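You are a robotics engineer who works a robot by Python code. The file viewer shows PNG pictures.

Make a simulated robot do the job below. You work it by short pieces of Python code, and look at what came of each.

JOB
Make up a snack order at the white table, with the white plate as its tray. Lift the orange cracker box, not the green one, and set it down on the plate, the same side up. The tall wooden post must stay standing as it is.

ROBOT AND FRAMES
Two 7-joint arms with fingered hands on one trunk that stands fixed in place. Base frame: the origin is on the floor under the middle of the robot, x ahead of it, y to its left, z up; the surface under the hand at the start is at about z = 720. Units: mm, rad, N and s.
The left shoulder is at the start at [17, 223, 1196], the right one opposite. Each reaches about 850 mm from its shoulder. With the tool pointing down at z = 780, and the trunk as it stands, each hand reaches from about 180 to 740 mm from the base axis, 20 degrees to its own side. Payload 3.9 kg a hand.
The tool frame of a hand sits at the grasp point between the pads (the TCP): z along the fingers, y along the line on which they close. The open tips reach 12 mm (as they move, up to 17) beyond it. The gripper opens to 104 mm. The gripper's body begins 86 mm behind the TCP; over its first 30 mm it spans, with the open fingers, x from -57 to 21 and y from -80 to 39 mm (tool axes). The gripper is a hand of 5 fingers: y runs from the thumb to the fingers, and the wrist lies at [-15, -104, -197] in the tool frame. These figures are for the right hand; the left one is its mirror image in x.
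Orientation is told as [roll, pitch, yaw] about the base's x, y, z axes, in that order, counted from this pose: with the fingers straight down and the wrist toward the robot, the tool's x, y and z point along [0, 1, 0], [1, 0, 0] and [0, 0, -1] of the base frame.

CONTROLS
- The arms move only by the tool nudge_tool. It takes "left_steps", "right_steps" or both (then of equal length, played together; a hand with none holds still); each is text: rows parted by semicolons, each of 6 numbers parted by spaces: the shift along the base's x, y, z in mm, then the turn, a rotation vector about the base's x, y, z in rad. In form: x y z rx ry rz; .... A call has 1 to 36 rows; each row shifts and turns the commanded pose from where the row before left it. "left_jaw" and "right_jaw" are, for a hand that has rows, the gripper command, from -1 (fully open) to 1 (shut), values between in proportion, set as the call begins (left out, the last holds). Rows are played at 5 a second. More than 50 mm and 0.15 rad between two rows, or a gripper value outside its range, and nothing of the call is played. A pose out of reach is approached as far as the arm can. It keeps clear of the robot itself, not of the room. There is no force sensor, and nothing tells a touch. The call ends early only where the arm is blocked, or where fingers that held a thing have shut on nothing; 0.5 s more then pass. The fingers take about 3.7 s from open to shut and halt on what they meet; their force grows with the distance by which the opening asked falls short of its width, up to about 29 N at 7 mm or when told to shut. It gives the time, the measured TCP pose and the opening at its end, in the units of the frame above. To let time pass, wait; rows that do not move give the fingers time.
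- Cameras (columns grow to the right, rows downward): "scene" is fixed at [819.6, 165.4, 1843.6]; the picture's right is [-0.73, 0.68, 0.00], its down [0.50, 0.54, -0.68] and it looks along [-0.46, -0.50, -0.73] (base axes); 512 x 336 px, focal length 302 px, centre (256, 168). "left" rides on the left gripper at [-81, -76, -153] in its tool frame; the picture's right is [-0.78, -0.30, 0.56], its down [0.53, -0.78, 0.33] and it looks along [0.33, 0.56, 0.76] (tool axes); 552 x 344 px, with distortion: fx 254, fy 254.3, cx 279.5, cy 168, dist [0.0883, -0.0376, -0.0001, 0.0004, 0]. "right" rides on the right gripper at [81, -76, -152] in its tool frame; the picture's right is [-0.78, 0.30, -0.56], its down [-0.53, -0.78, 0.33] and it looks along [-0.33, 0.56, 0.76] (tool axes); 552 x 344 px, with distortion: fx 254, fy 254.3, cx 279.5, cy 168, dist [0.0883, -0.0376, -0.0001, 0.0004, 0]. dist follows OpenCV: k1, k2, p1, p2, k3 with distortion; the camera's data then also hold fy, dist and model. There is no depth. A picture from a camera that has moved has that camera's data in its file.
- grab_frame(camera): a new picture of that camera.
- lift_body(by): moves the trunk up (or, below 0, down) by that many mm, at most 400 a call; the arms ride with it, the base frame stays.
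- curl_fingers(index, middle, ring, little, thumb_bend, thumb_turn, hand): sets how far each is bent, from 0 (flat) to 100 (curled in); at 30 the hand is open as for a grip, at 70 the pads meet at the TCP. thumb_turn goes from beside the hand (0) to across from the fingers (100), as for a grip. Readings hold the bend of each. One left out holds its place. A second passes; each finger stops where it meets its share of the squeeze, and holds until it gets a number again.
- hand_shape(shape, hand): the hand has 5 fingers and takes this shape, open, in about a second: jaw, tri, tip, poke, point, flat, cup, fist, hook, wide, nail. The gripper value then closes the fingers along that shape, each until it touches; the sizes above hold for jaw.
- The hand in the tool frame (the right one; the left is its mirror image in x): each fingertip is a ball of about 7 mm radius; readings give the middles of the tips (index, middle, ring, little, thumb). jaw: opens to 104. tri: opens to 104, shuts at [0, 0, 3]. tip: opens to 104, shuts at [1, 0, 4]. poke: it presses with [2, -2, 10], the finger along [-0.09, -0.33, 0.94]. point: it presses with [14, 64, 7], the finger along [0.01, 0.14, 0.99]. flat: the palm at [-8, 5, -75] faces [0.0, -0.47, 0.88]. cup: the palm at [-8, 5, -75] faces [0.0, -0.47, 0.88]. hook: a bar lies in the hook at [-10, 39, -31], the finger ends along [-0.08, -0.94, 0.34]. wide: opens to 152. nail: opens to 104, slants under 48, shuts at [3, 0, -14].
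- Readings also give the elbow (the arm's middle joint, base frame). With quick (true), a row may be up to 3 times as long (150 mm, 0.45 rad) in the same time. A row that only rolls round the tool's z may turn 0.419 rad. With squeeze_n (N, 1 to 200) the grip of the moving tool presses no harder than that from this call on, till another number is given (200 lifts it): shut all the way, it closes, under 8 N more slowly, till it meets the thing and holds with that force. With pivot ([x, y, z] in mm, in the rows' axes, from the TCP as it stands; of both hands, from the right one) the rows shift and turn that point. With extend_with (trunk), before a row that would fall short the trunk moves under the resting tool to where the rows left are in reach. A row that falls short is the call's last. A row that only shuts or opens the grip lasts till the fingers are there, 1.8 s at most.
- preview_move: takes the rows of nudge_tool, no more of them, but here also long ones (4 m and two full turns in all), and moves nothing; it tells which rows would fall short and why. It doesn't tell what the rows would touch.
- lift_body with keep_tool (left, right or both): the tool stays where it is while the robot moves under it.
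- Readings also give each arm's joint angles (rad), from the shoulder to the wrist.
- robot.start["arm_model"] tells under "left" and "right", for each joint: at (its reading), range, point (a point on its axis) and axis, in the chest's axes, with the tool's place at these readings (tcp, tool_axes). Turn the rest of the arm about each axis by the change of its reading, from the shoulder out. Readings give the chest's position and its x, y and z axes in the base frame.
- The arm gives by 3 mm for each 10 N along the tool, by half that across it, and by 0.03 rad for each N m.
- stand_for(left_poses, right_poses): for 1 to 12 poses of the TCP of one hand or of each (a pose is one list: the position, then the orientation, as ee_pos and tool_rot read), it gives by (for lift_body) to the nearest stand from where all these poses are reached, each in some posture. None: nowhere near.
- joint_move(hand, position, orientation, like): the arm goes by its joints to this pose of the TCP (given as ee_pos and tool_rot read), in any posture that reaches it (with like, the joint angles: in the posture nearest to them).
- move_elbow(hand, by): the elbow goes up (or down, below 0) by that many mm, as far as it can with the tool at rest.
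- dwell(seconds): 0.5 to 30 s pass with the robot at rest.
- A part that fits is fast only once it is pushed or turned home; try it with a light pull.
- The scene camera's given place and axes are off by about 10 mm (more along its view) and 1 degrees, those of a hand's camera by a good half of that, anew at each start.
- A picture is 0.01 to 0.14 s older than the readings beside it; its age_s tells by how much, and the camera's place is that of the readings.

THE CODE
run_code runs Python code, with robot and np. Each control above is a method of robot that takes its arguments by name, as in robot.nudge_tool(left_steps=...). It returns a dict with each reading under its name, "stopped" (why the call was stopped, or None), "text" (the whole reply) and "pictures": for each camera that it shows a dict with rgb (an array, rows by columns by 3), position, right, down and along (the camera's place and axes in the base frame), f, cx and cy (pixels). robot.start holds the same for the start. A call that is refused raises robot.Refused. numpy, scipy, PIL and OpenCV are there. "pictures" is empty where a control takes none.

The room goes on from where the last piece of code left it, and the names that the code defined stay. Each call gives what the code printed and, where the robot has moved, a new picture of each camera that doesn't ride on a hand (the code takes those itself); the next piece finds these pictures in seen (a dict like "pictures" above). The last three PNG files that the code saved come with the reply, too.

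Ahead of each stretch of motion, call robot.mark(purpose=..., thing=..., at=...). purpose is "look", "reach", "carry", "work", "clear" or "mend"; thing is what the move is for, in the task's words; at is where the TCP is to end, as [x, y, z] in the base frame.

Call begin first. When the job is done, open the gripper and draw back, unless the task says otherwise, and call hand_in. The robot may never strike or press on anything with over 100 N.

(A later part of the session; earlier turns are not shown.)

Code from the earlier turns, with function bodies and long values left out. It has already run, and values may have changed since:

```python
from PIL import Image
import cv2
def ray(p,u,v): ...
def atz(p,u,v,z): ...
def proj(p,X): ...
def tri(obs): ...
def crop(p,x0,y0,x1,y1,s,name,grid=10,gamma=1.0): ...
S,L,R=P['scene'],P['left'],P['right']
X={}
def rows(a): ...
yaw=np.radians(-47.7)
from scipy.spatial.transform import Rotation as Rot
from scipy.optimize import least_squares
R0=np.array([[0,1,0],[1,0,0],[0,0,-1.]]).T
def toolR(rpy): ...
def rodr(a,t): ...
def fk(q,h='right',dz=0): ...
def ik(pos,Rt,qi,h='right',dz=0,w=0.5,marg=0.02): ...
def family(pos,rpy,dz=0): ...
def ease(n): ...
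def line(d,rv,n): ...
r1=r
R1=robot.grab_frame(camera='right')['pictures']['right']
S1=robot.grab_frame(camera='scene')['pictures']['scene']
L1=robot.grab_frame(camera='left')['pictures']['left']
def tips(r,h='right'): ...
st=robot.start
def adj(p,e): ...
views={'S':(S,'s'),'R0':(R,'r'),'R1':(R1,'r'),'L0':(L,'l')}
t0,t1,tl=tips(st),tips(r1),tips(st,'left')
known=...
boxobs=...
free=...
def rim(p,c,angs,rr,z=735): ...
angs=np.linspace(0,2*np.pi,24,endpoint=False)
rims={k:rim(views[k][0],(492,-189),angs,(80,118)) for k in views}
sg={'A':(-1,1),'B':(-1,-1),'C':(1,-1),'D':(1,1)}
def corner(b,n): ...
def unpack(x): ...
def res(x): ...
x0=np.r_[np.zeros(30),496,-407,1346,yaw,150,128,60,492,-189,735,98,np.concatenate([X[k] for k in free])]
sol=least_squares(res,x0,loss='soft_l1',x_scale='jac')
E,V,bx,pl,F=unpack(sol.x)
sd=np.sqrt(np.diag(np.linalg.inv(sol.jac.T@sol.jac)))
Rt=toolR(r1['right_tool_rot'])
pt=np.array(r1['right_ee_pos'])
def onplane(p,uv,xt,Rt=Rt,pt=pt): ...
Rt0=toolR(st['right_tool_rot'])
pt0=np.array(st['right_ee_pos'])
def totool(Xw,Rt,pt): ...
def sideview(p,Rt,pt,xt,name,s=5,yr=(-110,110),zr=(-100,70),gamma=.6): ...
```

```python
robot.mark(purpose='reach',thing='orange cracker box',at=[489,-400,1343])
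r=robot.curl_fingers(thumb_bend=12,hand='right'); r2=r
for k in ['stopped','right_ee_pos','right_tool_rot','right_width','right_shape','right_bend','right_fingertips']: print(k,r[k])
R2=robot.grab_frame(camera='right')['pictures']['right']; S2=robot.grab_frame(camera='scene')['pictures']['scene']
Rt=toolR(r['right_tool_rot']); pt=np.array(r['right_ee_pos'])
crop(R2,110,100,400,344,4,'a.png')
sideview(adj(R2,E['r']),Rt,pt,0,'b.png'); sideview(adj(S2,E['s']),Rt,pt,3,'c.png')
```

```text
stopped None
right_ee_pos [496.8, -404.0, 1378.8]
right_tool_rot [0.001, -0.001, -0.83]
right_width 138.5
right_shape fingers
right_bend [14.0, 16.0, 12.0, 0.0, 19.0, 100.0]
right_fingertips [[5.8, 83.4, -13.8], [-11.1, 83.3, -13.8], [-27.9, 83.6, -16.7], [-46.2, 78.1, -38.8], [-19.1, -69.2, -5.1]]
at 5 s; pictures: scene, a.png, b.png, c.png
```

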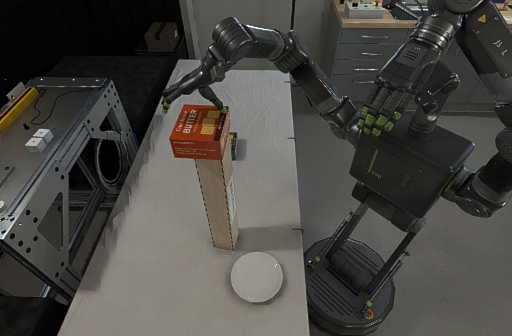

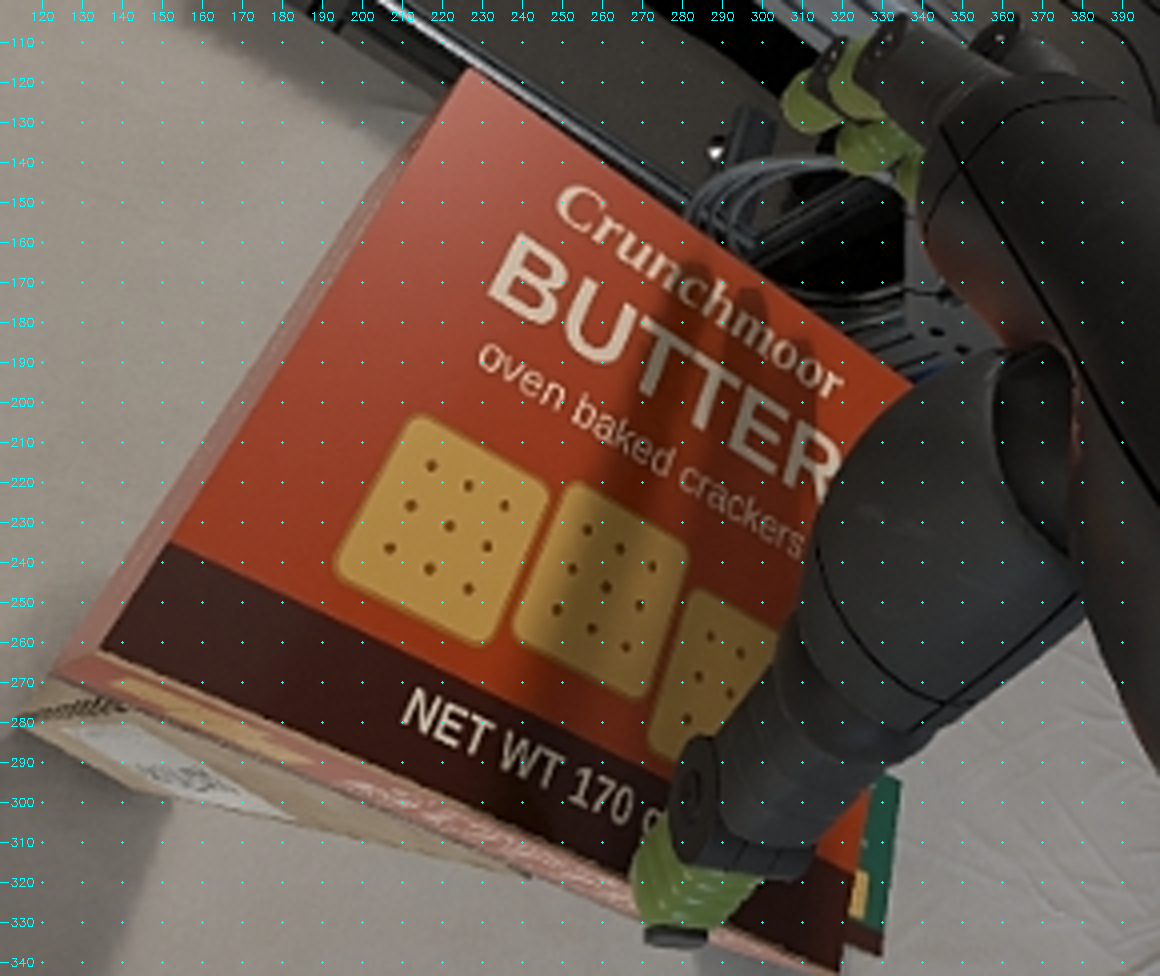

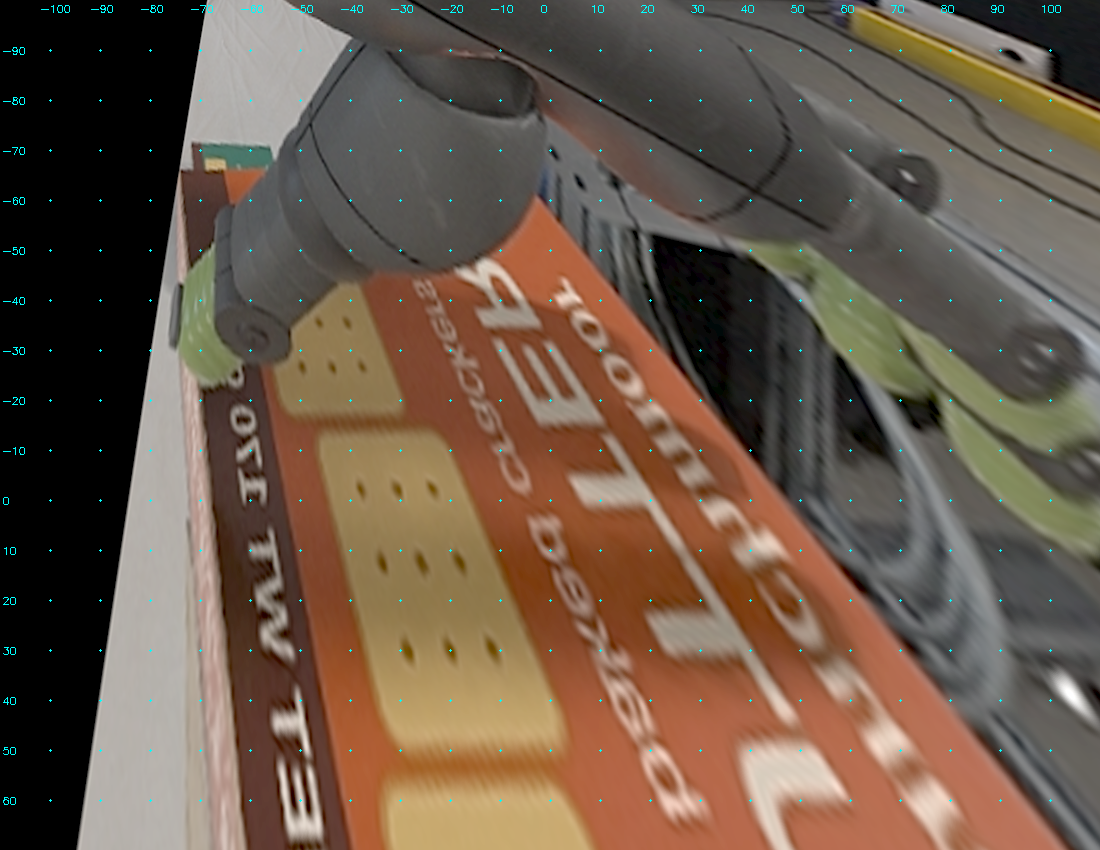

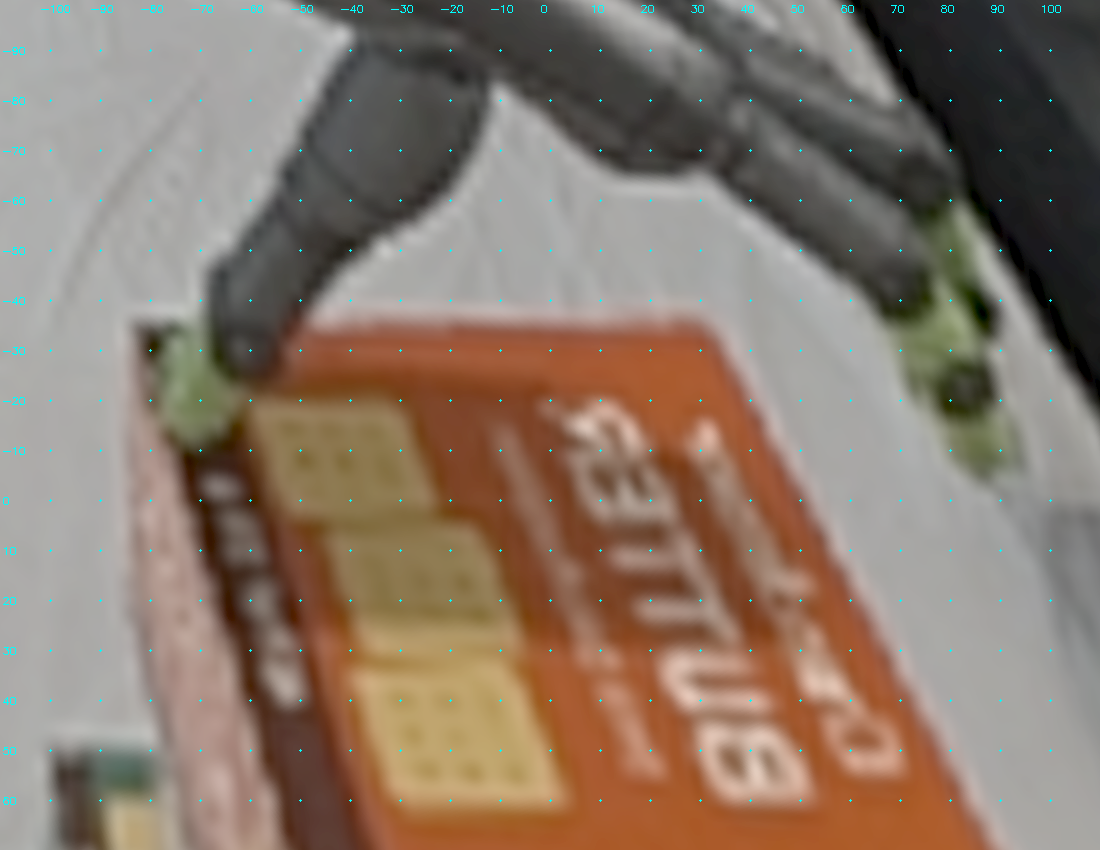

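```python
g=robot.grab_frame(camera='right'); print(g['text'])
R3=g['pictures']['right']; S3=robot.grab_frame(camera='scene')['pictures']['scene']
print(r2['text'])
print(robot.preview_move(right_steps='0 0 0 0 0 0')['text'], tips(r2))
ims=[cv2.resize((255*(p['rgb'][180:344,230:400]/255.)**.55).astype(np.uint8),None,fx=3.5,fy=3.5,interpolation=cv2.INTER_CUBIC) for p in (R,R1,R3)]
Image.fromarray(np.hstack(ims)).save('a.png')
crop(S3,190,75,240,120,18,'b.png',gamma=.6)
```

```text
taken
time_s: 4.5
left_ee_pos: [300.9, -15.7, 1494.5]
left_tool_rot: [0.002, 0.002, 0.003]
left_width: 103.4
left_shape: jaw
left_bend: [30.0, 30.0, 30.0, 30.0, 30.0, 97.0]
left_fingertips: [[-5.8, 58.2, 2.7], [10.0, 58.8, 4.3], [27.7, 60.1, 0.1], [43.1, 56.8, -19.5], [-0.5, -58.7, 2.1]]
left_joint angles: [2.721, 0.07, -1.368, 0.995, 1.876, -2.012, 1.044]
left_elbow: [157.8, 227.4, 1490.0]
right_ee_pos: [496.8, -404.0, 1378.8]
right_tool_rot: [0.001, -0.001, -0.83]
right_width: 138.5
right_shape: fingers
right_bend: [14.0, 16.0, 12.0, 0.0, 19.0, 100.0]
right_fingertips: [[5.8, 83.4, -13.8], [-11.1, 83.3, -13.8], [-27.9, 83.6, -16.7], [-46.2, 78.1, -38.8], [-19.1, -69.2, -5.1]]
right_joint angles: [-0.429, 2.538, 0.817, 1.072, 1.74, -1.662, 0.962]
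right_elbow: [150.3, -395.6, 1439.1]
trunk travel left (down, up): [-311.0, 81.0]
chest position: [-22.1, -1.1, 1196.0]
chest axes: [[0.9997, 0.0, -0.0256], [0.0, 1.0, 0.0015], [0.0256, -0.0015, 0.9997]]
every row is in reach
right fingertips at the last pose, as now bent (base frame): [[557.0, -462.0, 1392.0], [544.0, -473.0, 1391.0], [532.0, -485.0, 1395.0], [515.0, -493.0, 1417.0], [436.0, -366.0, 1383.0]] [[ 557.3 -461.6 1392.7]
 [ 544.8 -473.  1392.7]
 [ 532.6 -484.5 1395.6]
 [ 515.4 -492.8 1417.6]
 [ 436.  -365.8 1383.8]]
at 5 s; pictures: scene, a.png, b.png
```

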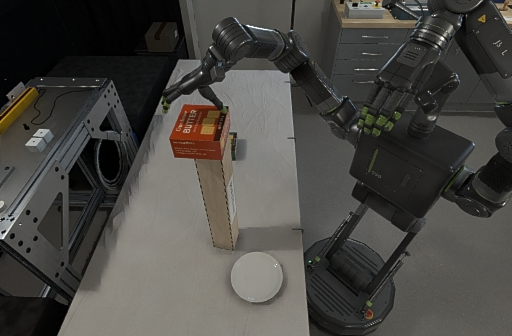

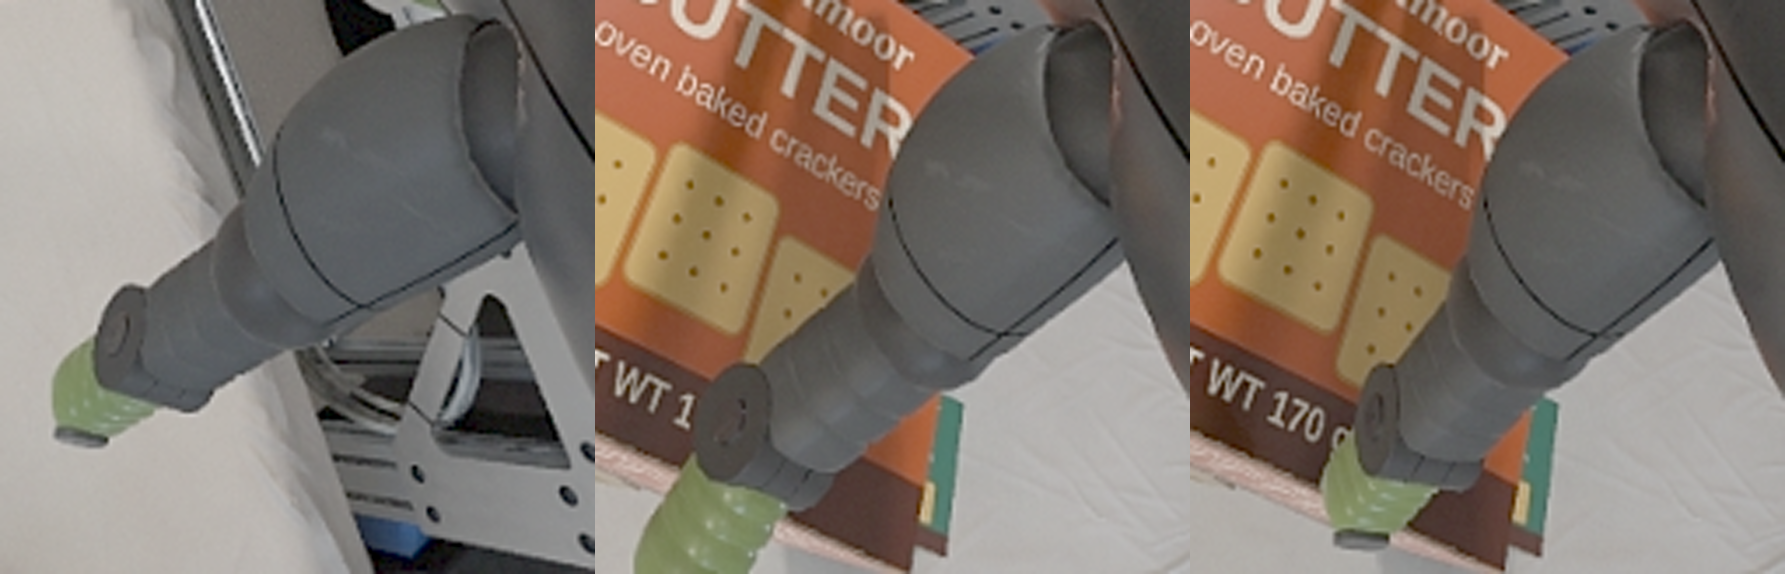

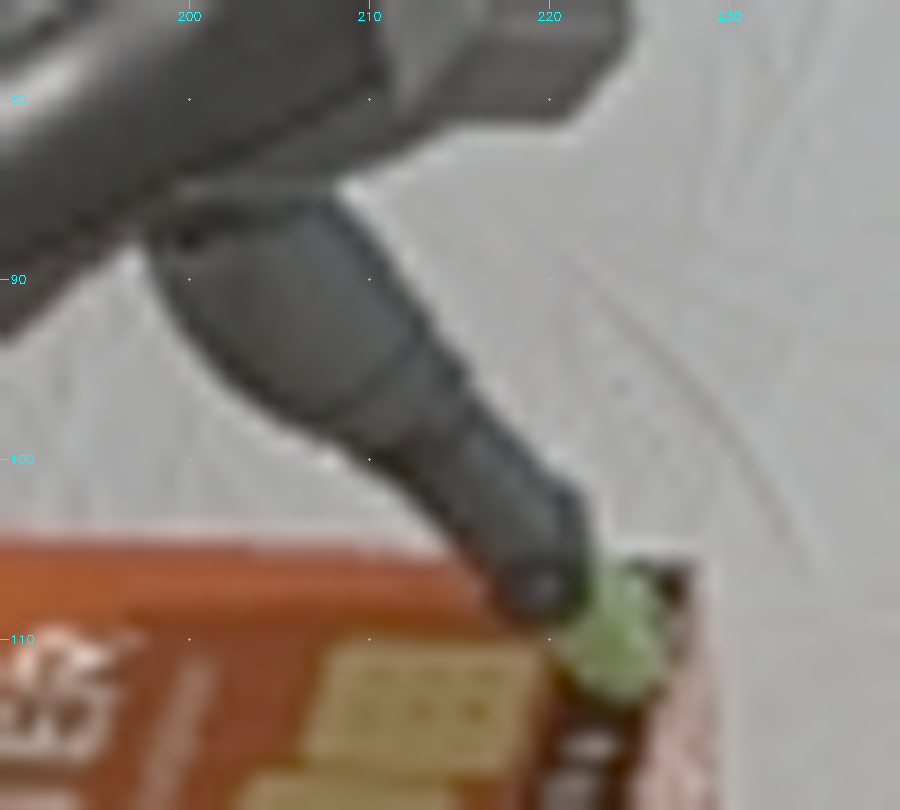

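```python
t2=tips(r2)
print(proj(adj(R3,E['r']),t2[4]),proj(V['S'],t2[4]))
print('IP disc',totool(tri([(V['S'],219.7,107),(adj(R3,E['r']),282.9,298.6)])[0],Rt,pt))
def overlay(p,e,tp,b,name,box,s,gamma=.7,extra=None):
    c=adj(p,e); x0,y0,x1,y1=box
    im=np.ascontiguousarray(cv2.resize((255*(p['rgb'][y0:y1,x0:x1]/255.)**gamma).astype(np.uint8),None,fx=s,fy=s,interpolation=cv2.INTER_CUBIC))
    f=lambda Xw: tuple(int(round(v)) for v in (proj(c,Xw)[0]-[x0,y0]+.5)*s)
    for t in tp:
        cv2.circle(im,f(t),int(7*c['f']/((t-c['position'])@c['along'])*s),(0,255,255),1)
    if b is not None:
        for a_,b_ in [('A','B'),('B','C'),('C','D'),('D','A'),('C','Cb'),('D','Db'),('Cb','Db'),('B','Bb'),('Bb','Cb')]:
            g_=(lambda n:b[n]) if isinstance(b,dict) else (lambda n:corner(b,n))
            cv2.line(im,f(g_(a_)),f(g_(b_)),(0,0,255),1)
    if extra is not None:
        for t in extra: cv2.circle(im,f(t),2,(255,0,255),-1)
    Image.fromarray(im).save(name)
overlay(R3,E['r'],t2,bx,'a.png',(110,100,400,344),4)
overlay(S3,E['s'],t2,bx,'b.png',(150,80,245,170),11)
Rg=Rot.from_euler('xyz',[0,0.063,bx[3]]).as_matrix()@R0
mid=np.array([-16,7.1,-10])
pg=np.array([bx[0],bx[1],bx[2]-5])-Rg@mid
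print(pg, np.array(r2['right_fingertips'])@Rg.T+pg)
rv=Rot.from_matrix(Rg@Rt.T).as_rotvec(); print(pg-pt,rv*1000)
print(robot.preview_move(right_steps=rows([np.r_[pg-pt,rv]]))['text'])
```

```text
[[276.4 325.2]] [[224.8 110.2]]
IP disc [ -6.4 -58.5 -23.7]
[ 499.1 -390.7 1340.4] [[ 559.8 -449.2 1348.9]
 [ 547.2 -460.4 1348.9]
 [ 535.1 -472.1 1351.8]
 [ 518.8 -481.3 1374.2]
 [ 438.9 -352.5 1349.8]]
[  2.3  13.3 -38.4] [46.7 43.8 -5.9]
every row is in reach
right fingertips at the last pose, as now bent (base frame): [[559.0, -449.0, 1349.0], [547.0, -461.0, 1348.0], [535.0, -473.0, 1352.0], [518.0, -482.0, 1374.0], [439.0, -353.0, 1349.0]]
at 5 s; pictures: scene, a.png, b.png
```

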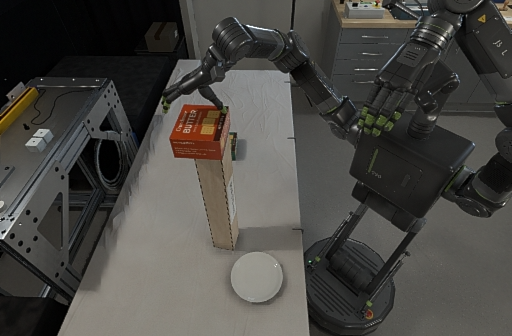

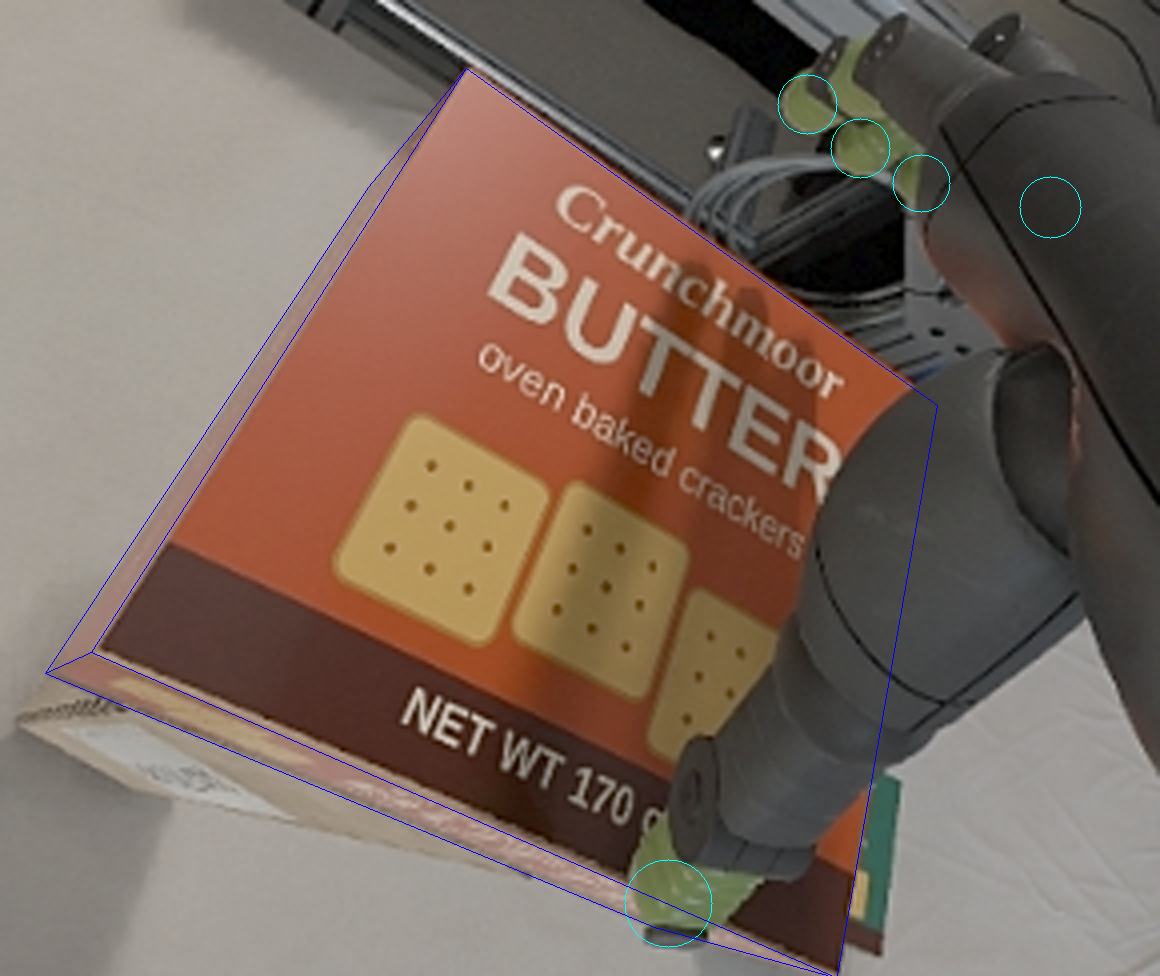

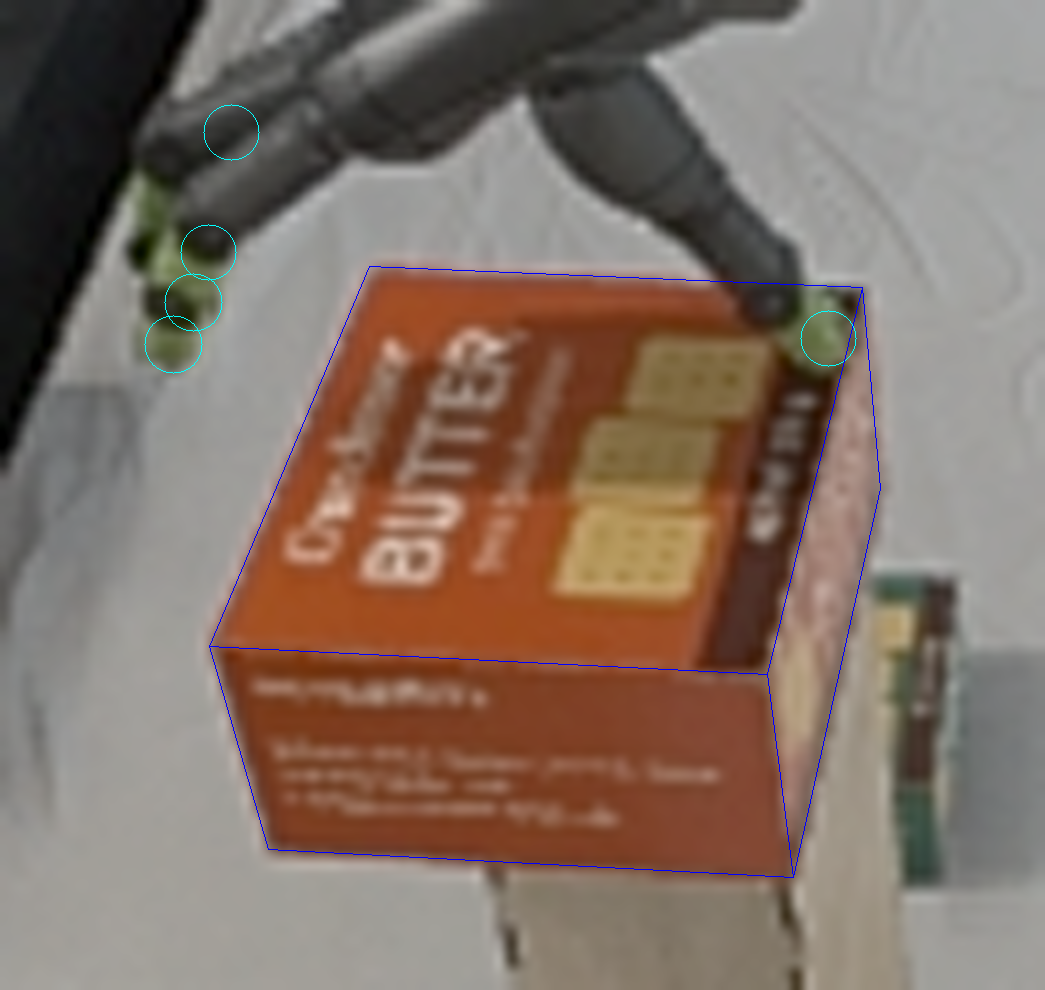

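```python
def show(r):
    for k in ['stopped','time_s','right_ee_pos','right_tool_rot','right_width','right_shape','right_bend','right_fingertips','right_joint angles','right_elbow']: print(k,r.get(k))
def pics():
    return robot.grab_frame(camera='right')['pictures']['right'],robot.grab_frame(camera='scene')['pictures']['scene']
robot.mark(purpose='reach',thing='orange cracker box',at=[round(float(v)) for v in pg])
d=pg+[0,0,8]-pt
wl=np.array([.3,.4,.25,.05,0]); wz=np.array([.12,.25,.3,.22,.11])
a=np.c_[wl*d[0],wl*d[1],wz*d[2],np.outer(wl,rv)]
r=robot.nudge_tool(right_steps=rows(a),squeeze_n=14); show(r); r4=r
R4,S4=pics()
def inbox(Xw,b=bx):
    ey=np.array([np.cos(b[3]),np.sin(b[3]),0]); ex=np.array([-ey[1],ey[0],0])
    D=Xw-np.array(b[:3]); return np.c_[D@ex,D@ey,D[:,2]]
print(inbox(tips(r)))
overlay(R4,E['r'],tips(r),bx,'a.png',(110,80,400,344),4)
overlay(S4,E['s'],tips(r),bx,'b.png',(150,80,245,170),11)
```

```text
stopped None
time_s 5.9
right_ee_pos [499.3, -392.2, 1348.0]
right_tool_rot [-0.004, 0.06, -0.84]
right_width 140.0
right_shape fingers
right_bend [14.0, 16.0, 12.0, 0.0, 17.0, 100.0]
right_fingertips [[5.8, 83.4, -13.8], [-11.1, 83.3, -13.8], [-27.9, 83.6, -16.7], [-46.2, 78.1, -38.8], [-18.9, -70.4, -6.3]]
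right_joint angles [-0.459, 2.52, 0.815, 1.134, 1.773, -1.66, 1.03]
right_elbow [156.1, -405.0, 1430.8]
[[ 20.6  77.6   1.8]
 [  3.7  77.5   1.9]
 [-13.1  77.9   4.9]
 [-31.3  73.6  27.3]
 [ -3.5 -76.4   3.7]]
at 6 s; pictures: scene, a.png, b.png
```

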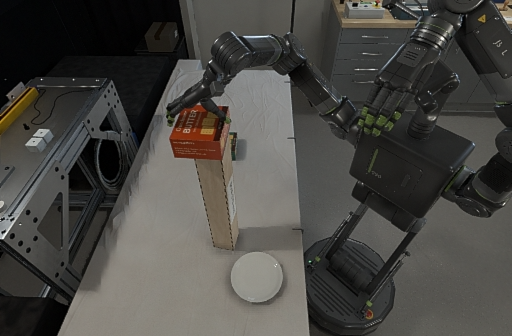

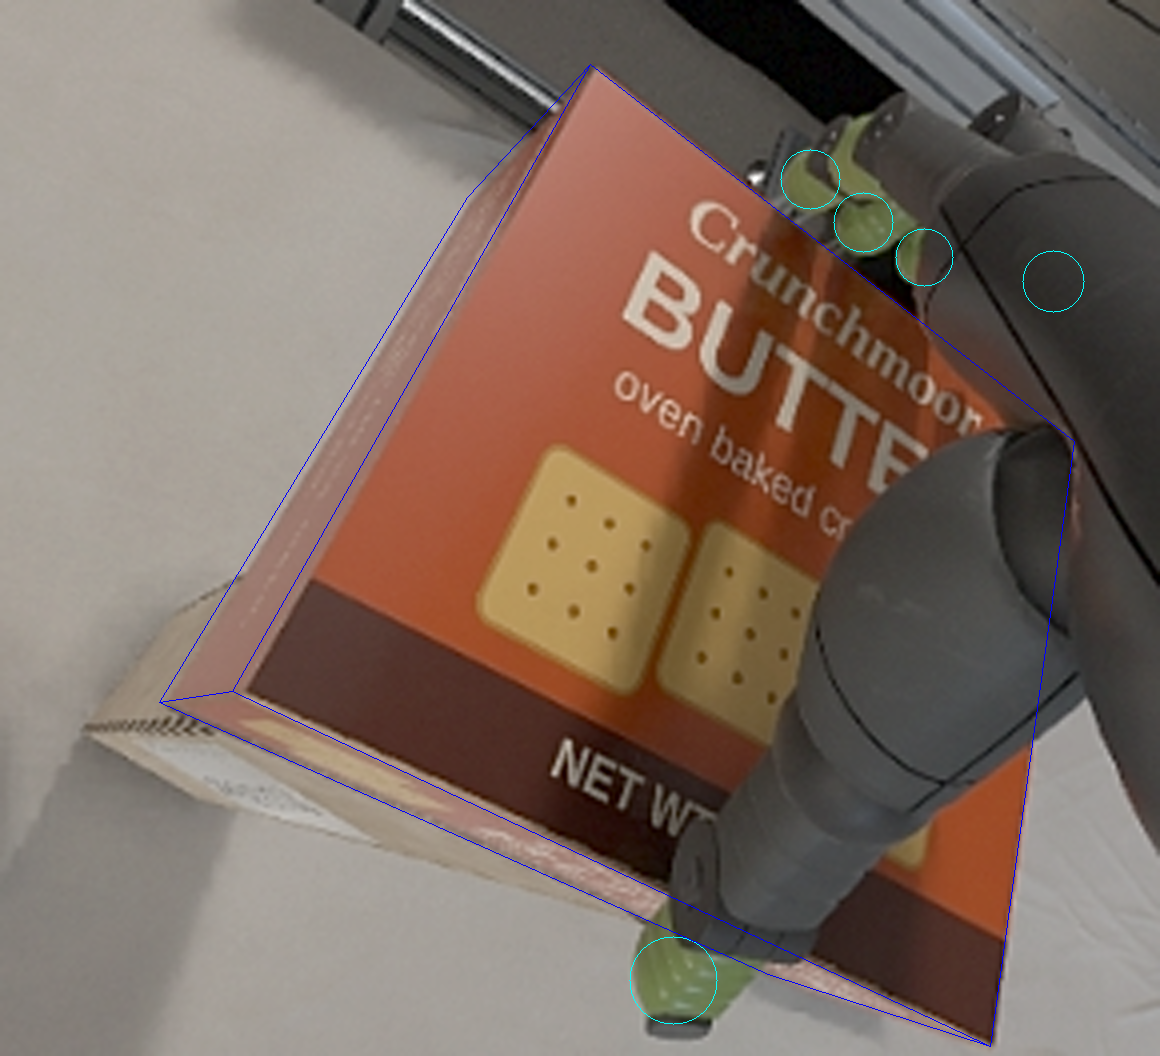

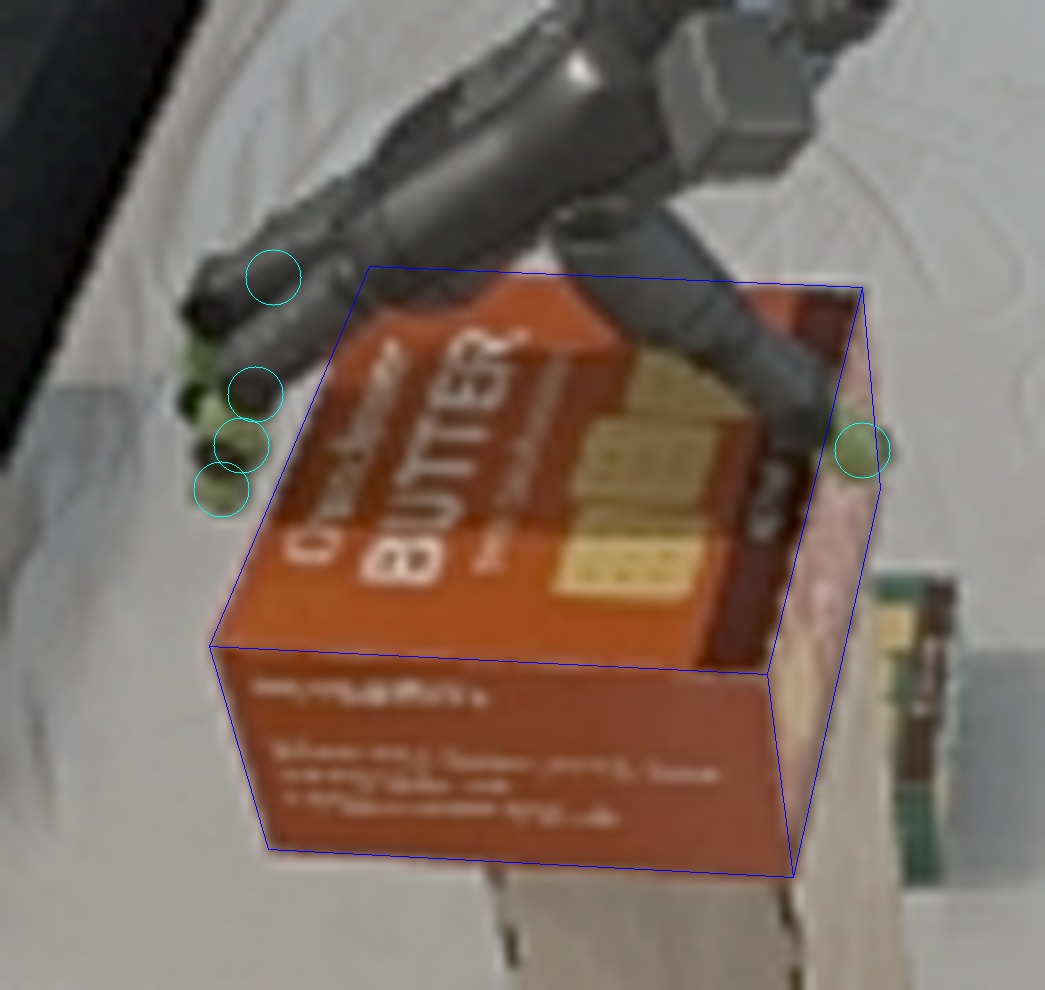

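```python
ey=np.array([np.cos(bx[3]),np.sin(bx[3]),0])
d=-1.6*ey+[0,0,-10]
r=robot.nudge_tool(right_steps=rows(np.outer([.4,.35,.25],np.r_[d,0,0,-0.02]))); show(r); print(inbox(tips(r)))
R5,S5=pics(); r5=r
overlay(R5,E['r'],tips(r),bx,'c.png',(110,80,400,344),4)
r=robot.curl_fingers(thumb_bend=45,hand='right'); show(r); print(inbox(tips(r)))
R6,S6=pics(); r6=r
overlay(R6,E['r'],tips(r),bx,'a.png',(110,80,400,344),4)
overlay(S6,E['s'],tips(r),bx,'b.png',(150,80,245,170),11)
```

```text
stopped None
time_s 7.0
right_ee_pos [498.1, -390.3, 1338.9]
right_tool_rot [-0.001, 0.063, -0.861]
right_width 143.4
right_shape fingers
right_bend [14.0, 16.0, 12.0, 0.0, 11.0, 100.0]
right_fingertips [[5.8, 83.4, -13.8], [-11.1, 83.3, -13.8], [-27.9, 83.6, -16.7], [-46.2, 78.1, -38.8], [-19.5, -73.1, -8.6]]
right_joint angles [-0.457, 2.51, 0.806, 1.171, 1.77, -1.655, 1.073]
right_elbow [154.8, -404.3, 1429.7]
[[ 19.2  75.5  -7.5]
 [  2.3  75.   -7.5]
 [-14.5  75.1  -4.6]
 [-32.7  70.5  17.8]
 [ -2.2 -81.6  -2.8]]
stopped None
time_s 8.0
right_ee_pos [497.6, -389.8, 1339.5]
right_tool_rot [-0.004, 0.064, -0.861]
right_width 138.2
right_shape fingers
right_bend [14.0, 16.0, 12.0, 0.0, 23.0, 100.0]
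right_fingertips [[6.8, 83.2, -14.4], [-11.1, 83.3, -13.8], [-27.9, 83.6, -16.7], [-46.2, 78.1, -38.8], [-18.6, -67.0, -5.3]]
right_joint angles [-0.457, 2.512, 0.806, 1.168, 1.772, -1.658, 1.072]
right_elbow [154.8, -404.3, 1429.7]
[[ 20.2  74.7  -6.4]
 [  2.3  74.3  -6.9]
 [-14.5  74.4  -4. ]
 [-32.6  69.9  18.5]
 [ -1.5 -76.4  -5.8]]
at 8 s; pictures: scene, c.png, a.png, b.png
```

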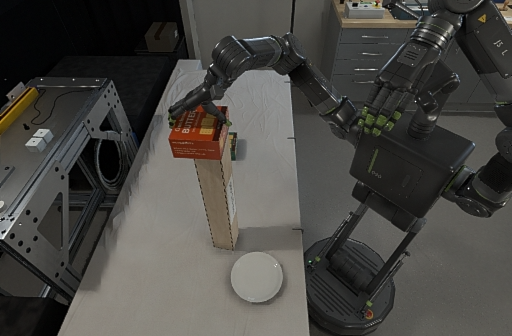

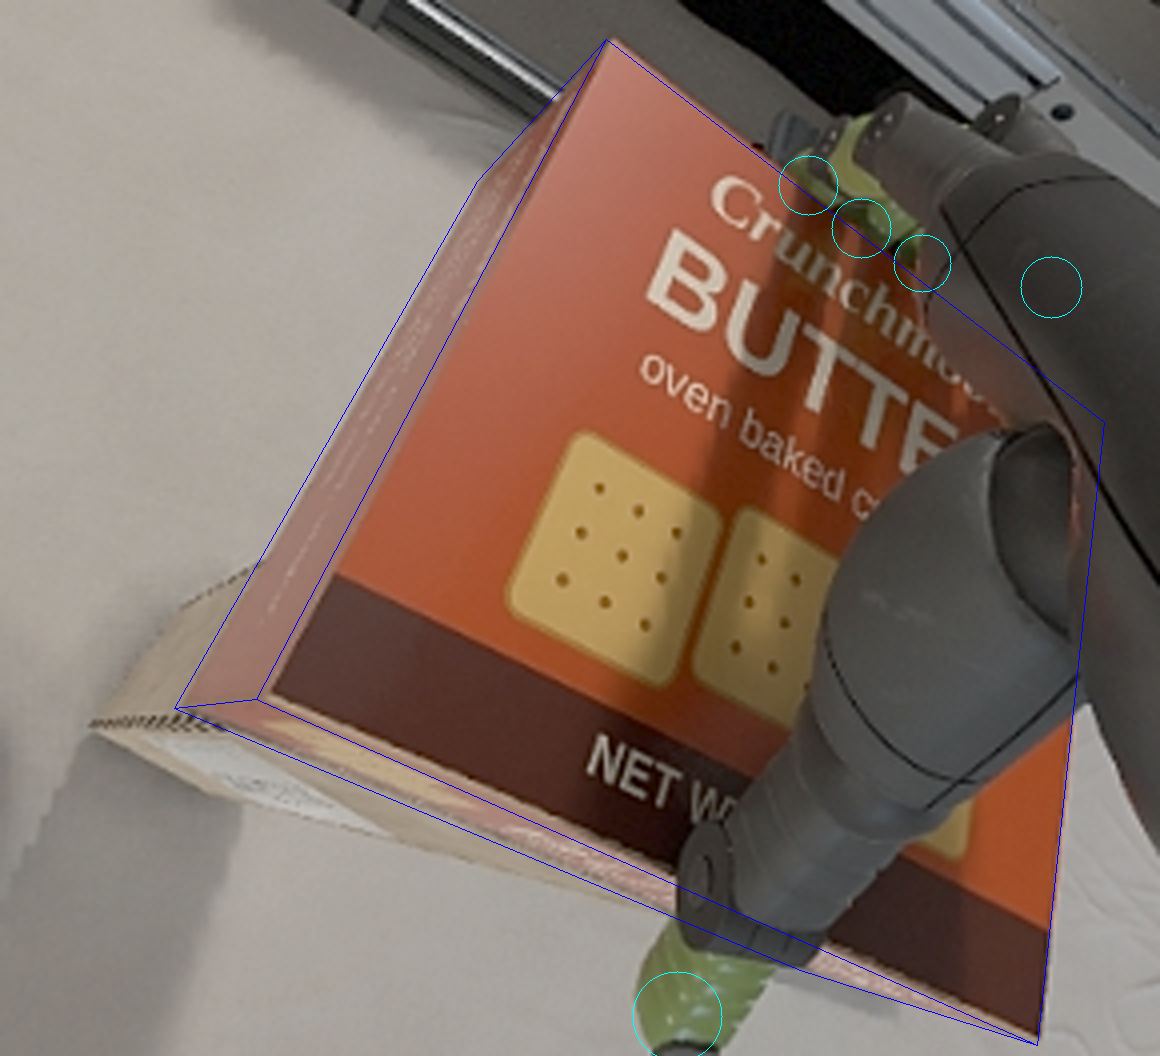

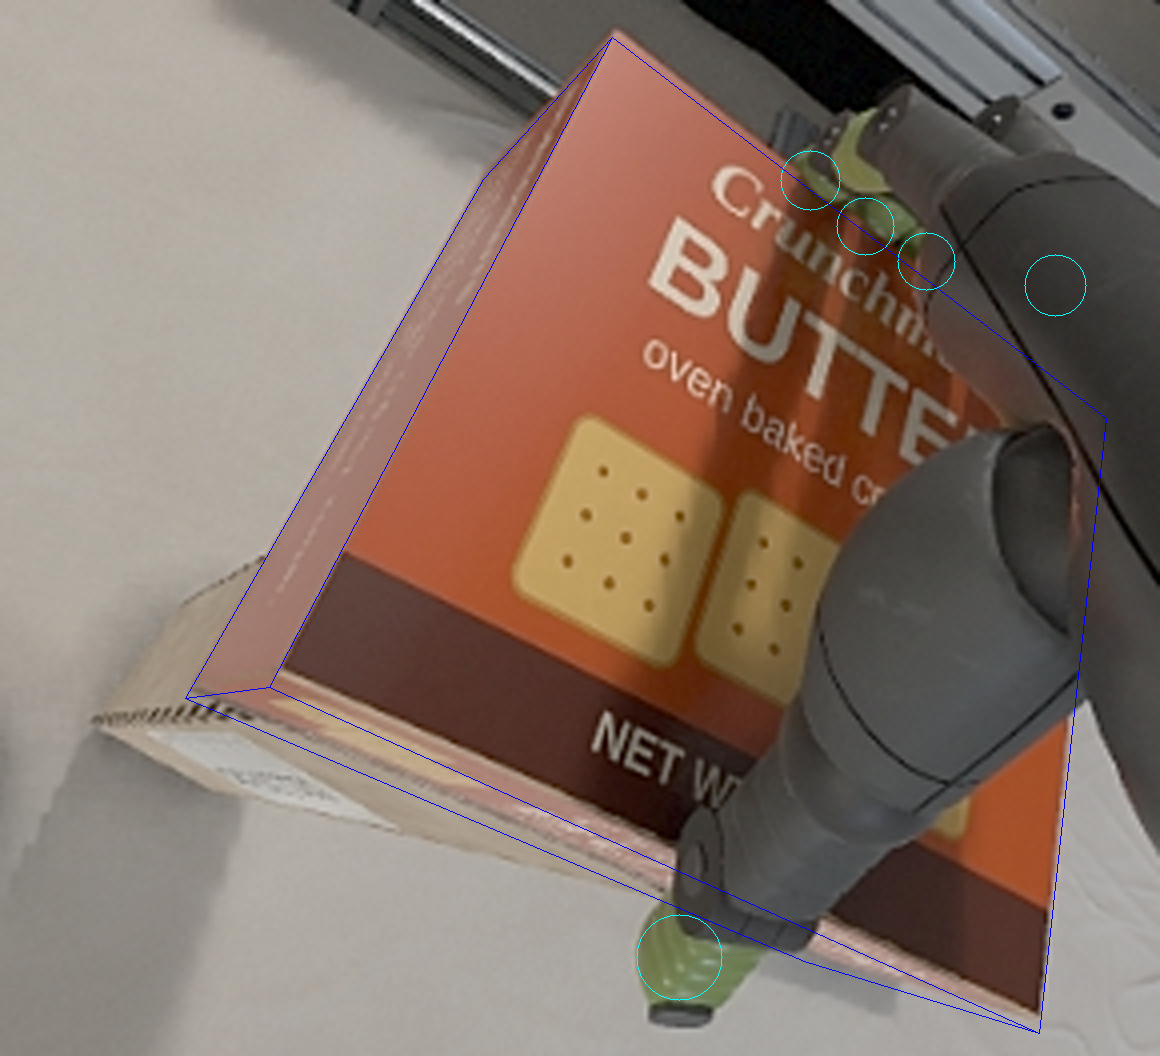

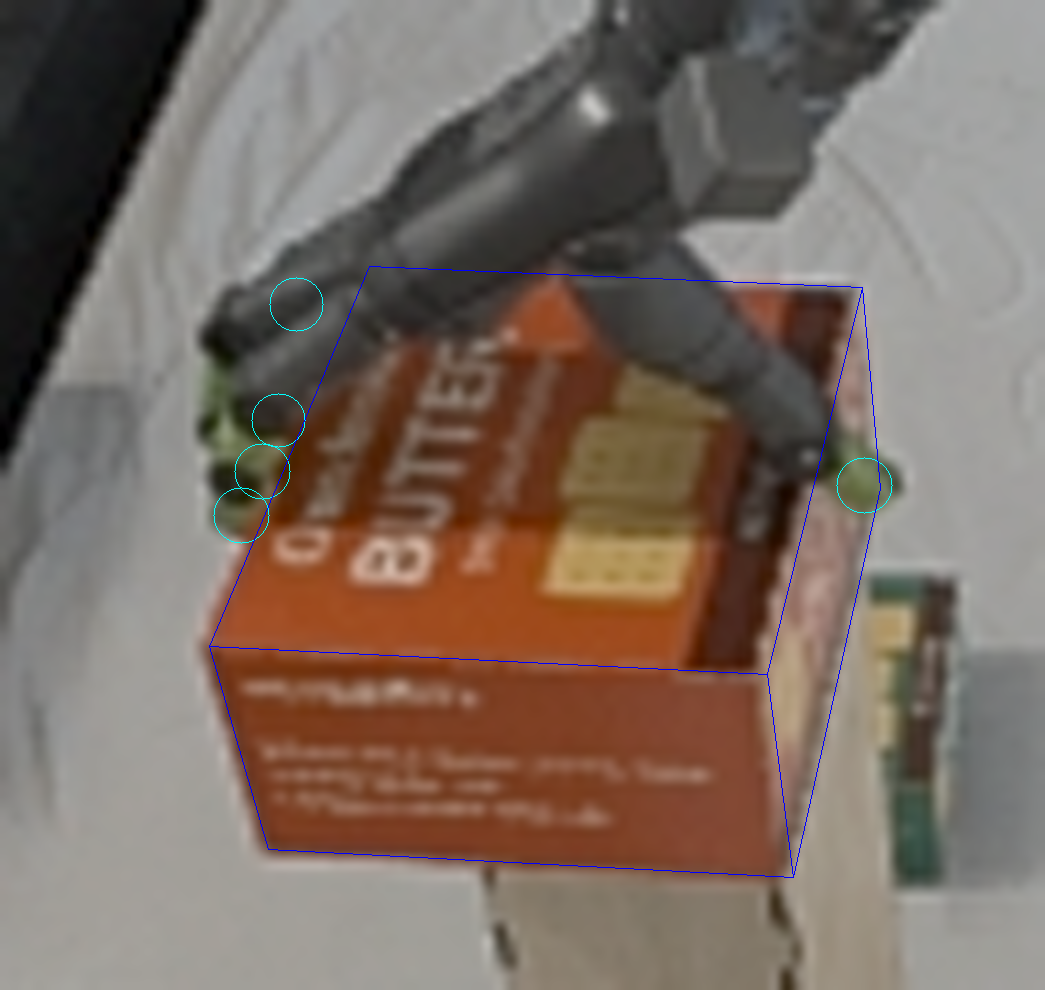

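```python
R6b,S6b=pics()
robot.mark(purpose='carry',thing='orange cracker box',at=[489,-171,780])
r=robot.nudge_tool(right_steps=rows([[0,0,z,0,0,0] for z in (1,3,4,4)])); show(r); print(inbox(tips(r))); r7=r
R7,S7=pics()
def track(pa,pb,pts=((266,214),(297.5,226),(277,145),(262,262),(292,128))):
    ga,gb=[cv2.cvtColor(p['rgb'],cv2.COLOR_RGB2GRAY) for p in (pa,pb)]
    p0=np.array(pts,np.float32).reshape(-1,1,2)
    p1,_,_=cv2.calcOpticalFlowPyrLK(ga,gb,p0,None,winSize=(25,25),maxLevel=2)
    return (p1-p0).reshape(-1,2).T
print(track(R6,R6b)); print(track(R6b,R7))
b2=bx.copy(); b2[:2]+=2.5*ey[:2]; b2[2]+=12
overlay(R7,E['r'],tips(r),b2,'a.png',(110,80,400,344),4)
overlay(S7,E['s'],tips(r),b2,'b.png',(150,80,245,170),11)
L7=robot.grab_frame(camera='left')['pictures']['left']; crop(L7,450,0,552,60,9,'c.png')
```

```text
stopped None
time_s 9.3
right_ee_pos [497.3, -389.2, 1349.8]
right_tool_rot [-0.002, 0.063, -0.858]
right_width 131.9
right_shape fingers
right_bend [15.0, 16.0, 12.0, 0.0, 22.0, 100.0]
right_fingertips [[5.6, 80.8, -14.8], [-11.1, 83.3, -13.8], [-27.9, 83.6, -16.7], [-46.2, 78.1, -38.8], [-18.8, -63.6, -2.3]]
right_joint angles [-0.456, 2.529, 0.812, 1.127, 1.778, -1.672, 1.045]
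right_elbow [158.7, -399.3, 1432.7]
[[ 19.5  71.6   4.6]
 [  2.7  73.7   3.4]
 [-14.1  73.8   6.3]
 [-32.3  69.3  28.8]
 [ -1.8 -73.8   1.2]]
[[-0.1  0.   0.  -0.  -0. ]
 [-0.1 -0.   0.  -0.   0. ]]
[[-7.8 -8.3 -8.3 -7.8 -8.5]
 [ 1.7  0.6  3.9 -0.8  4.2]]
at 9 s; pictures: scene, a.png, b.png, c.png
```

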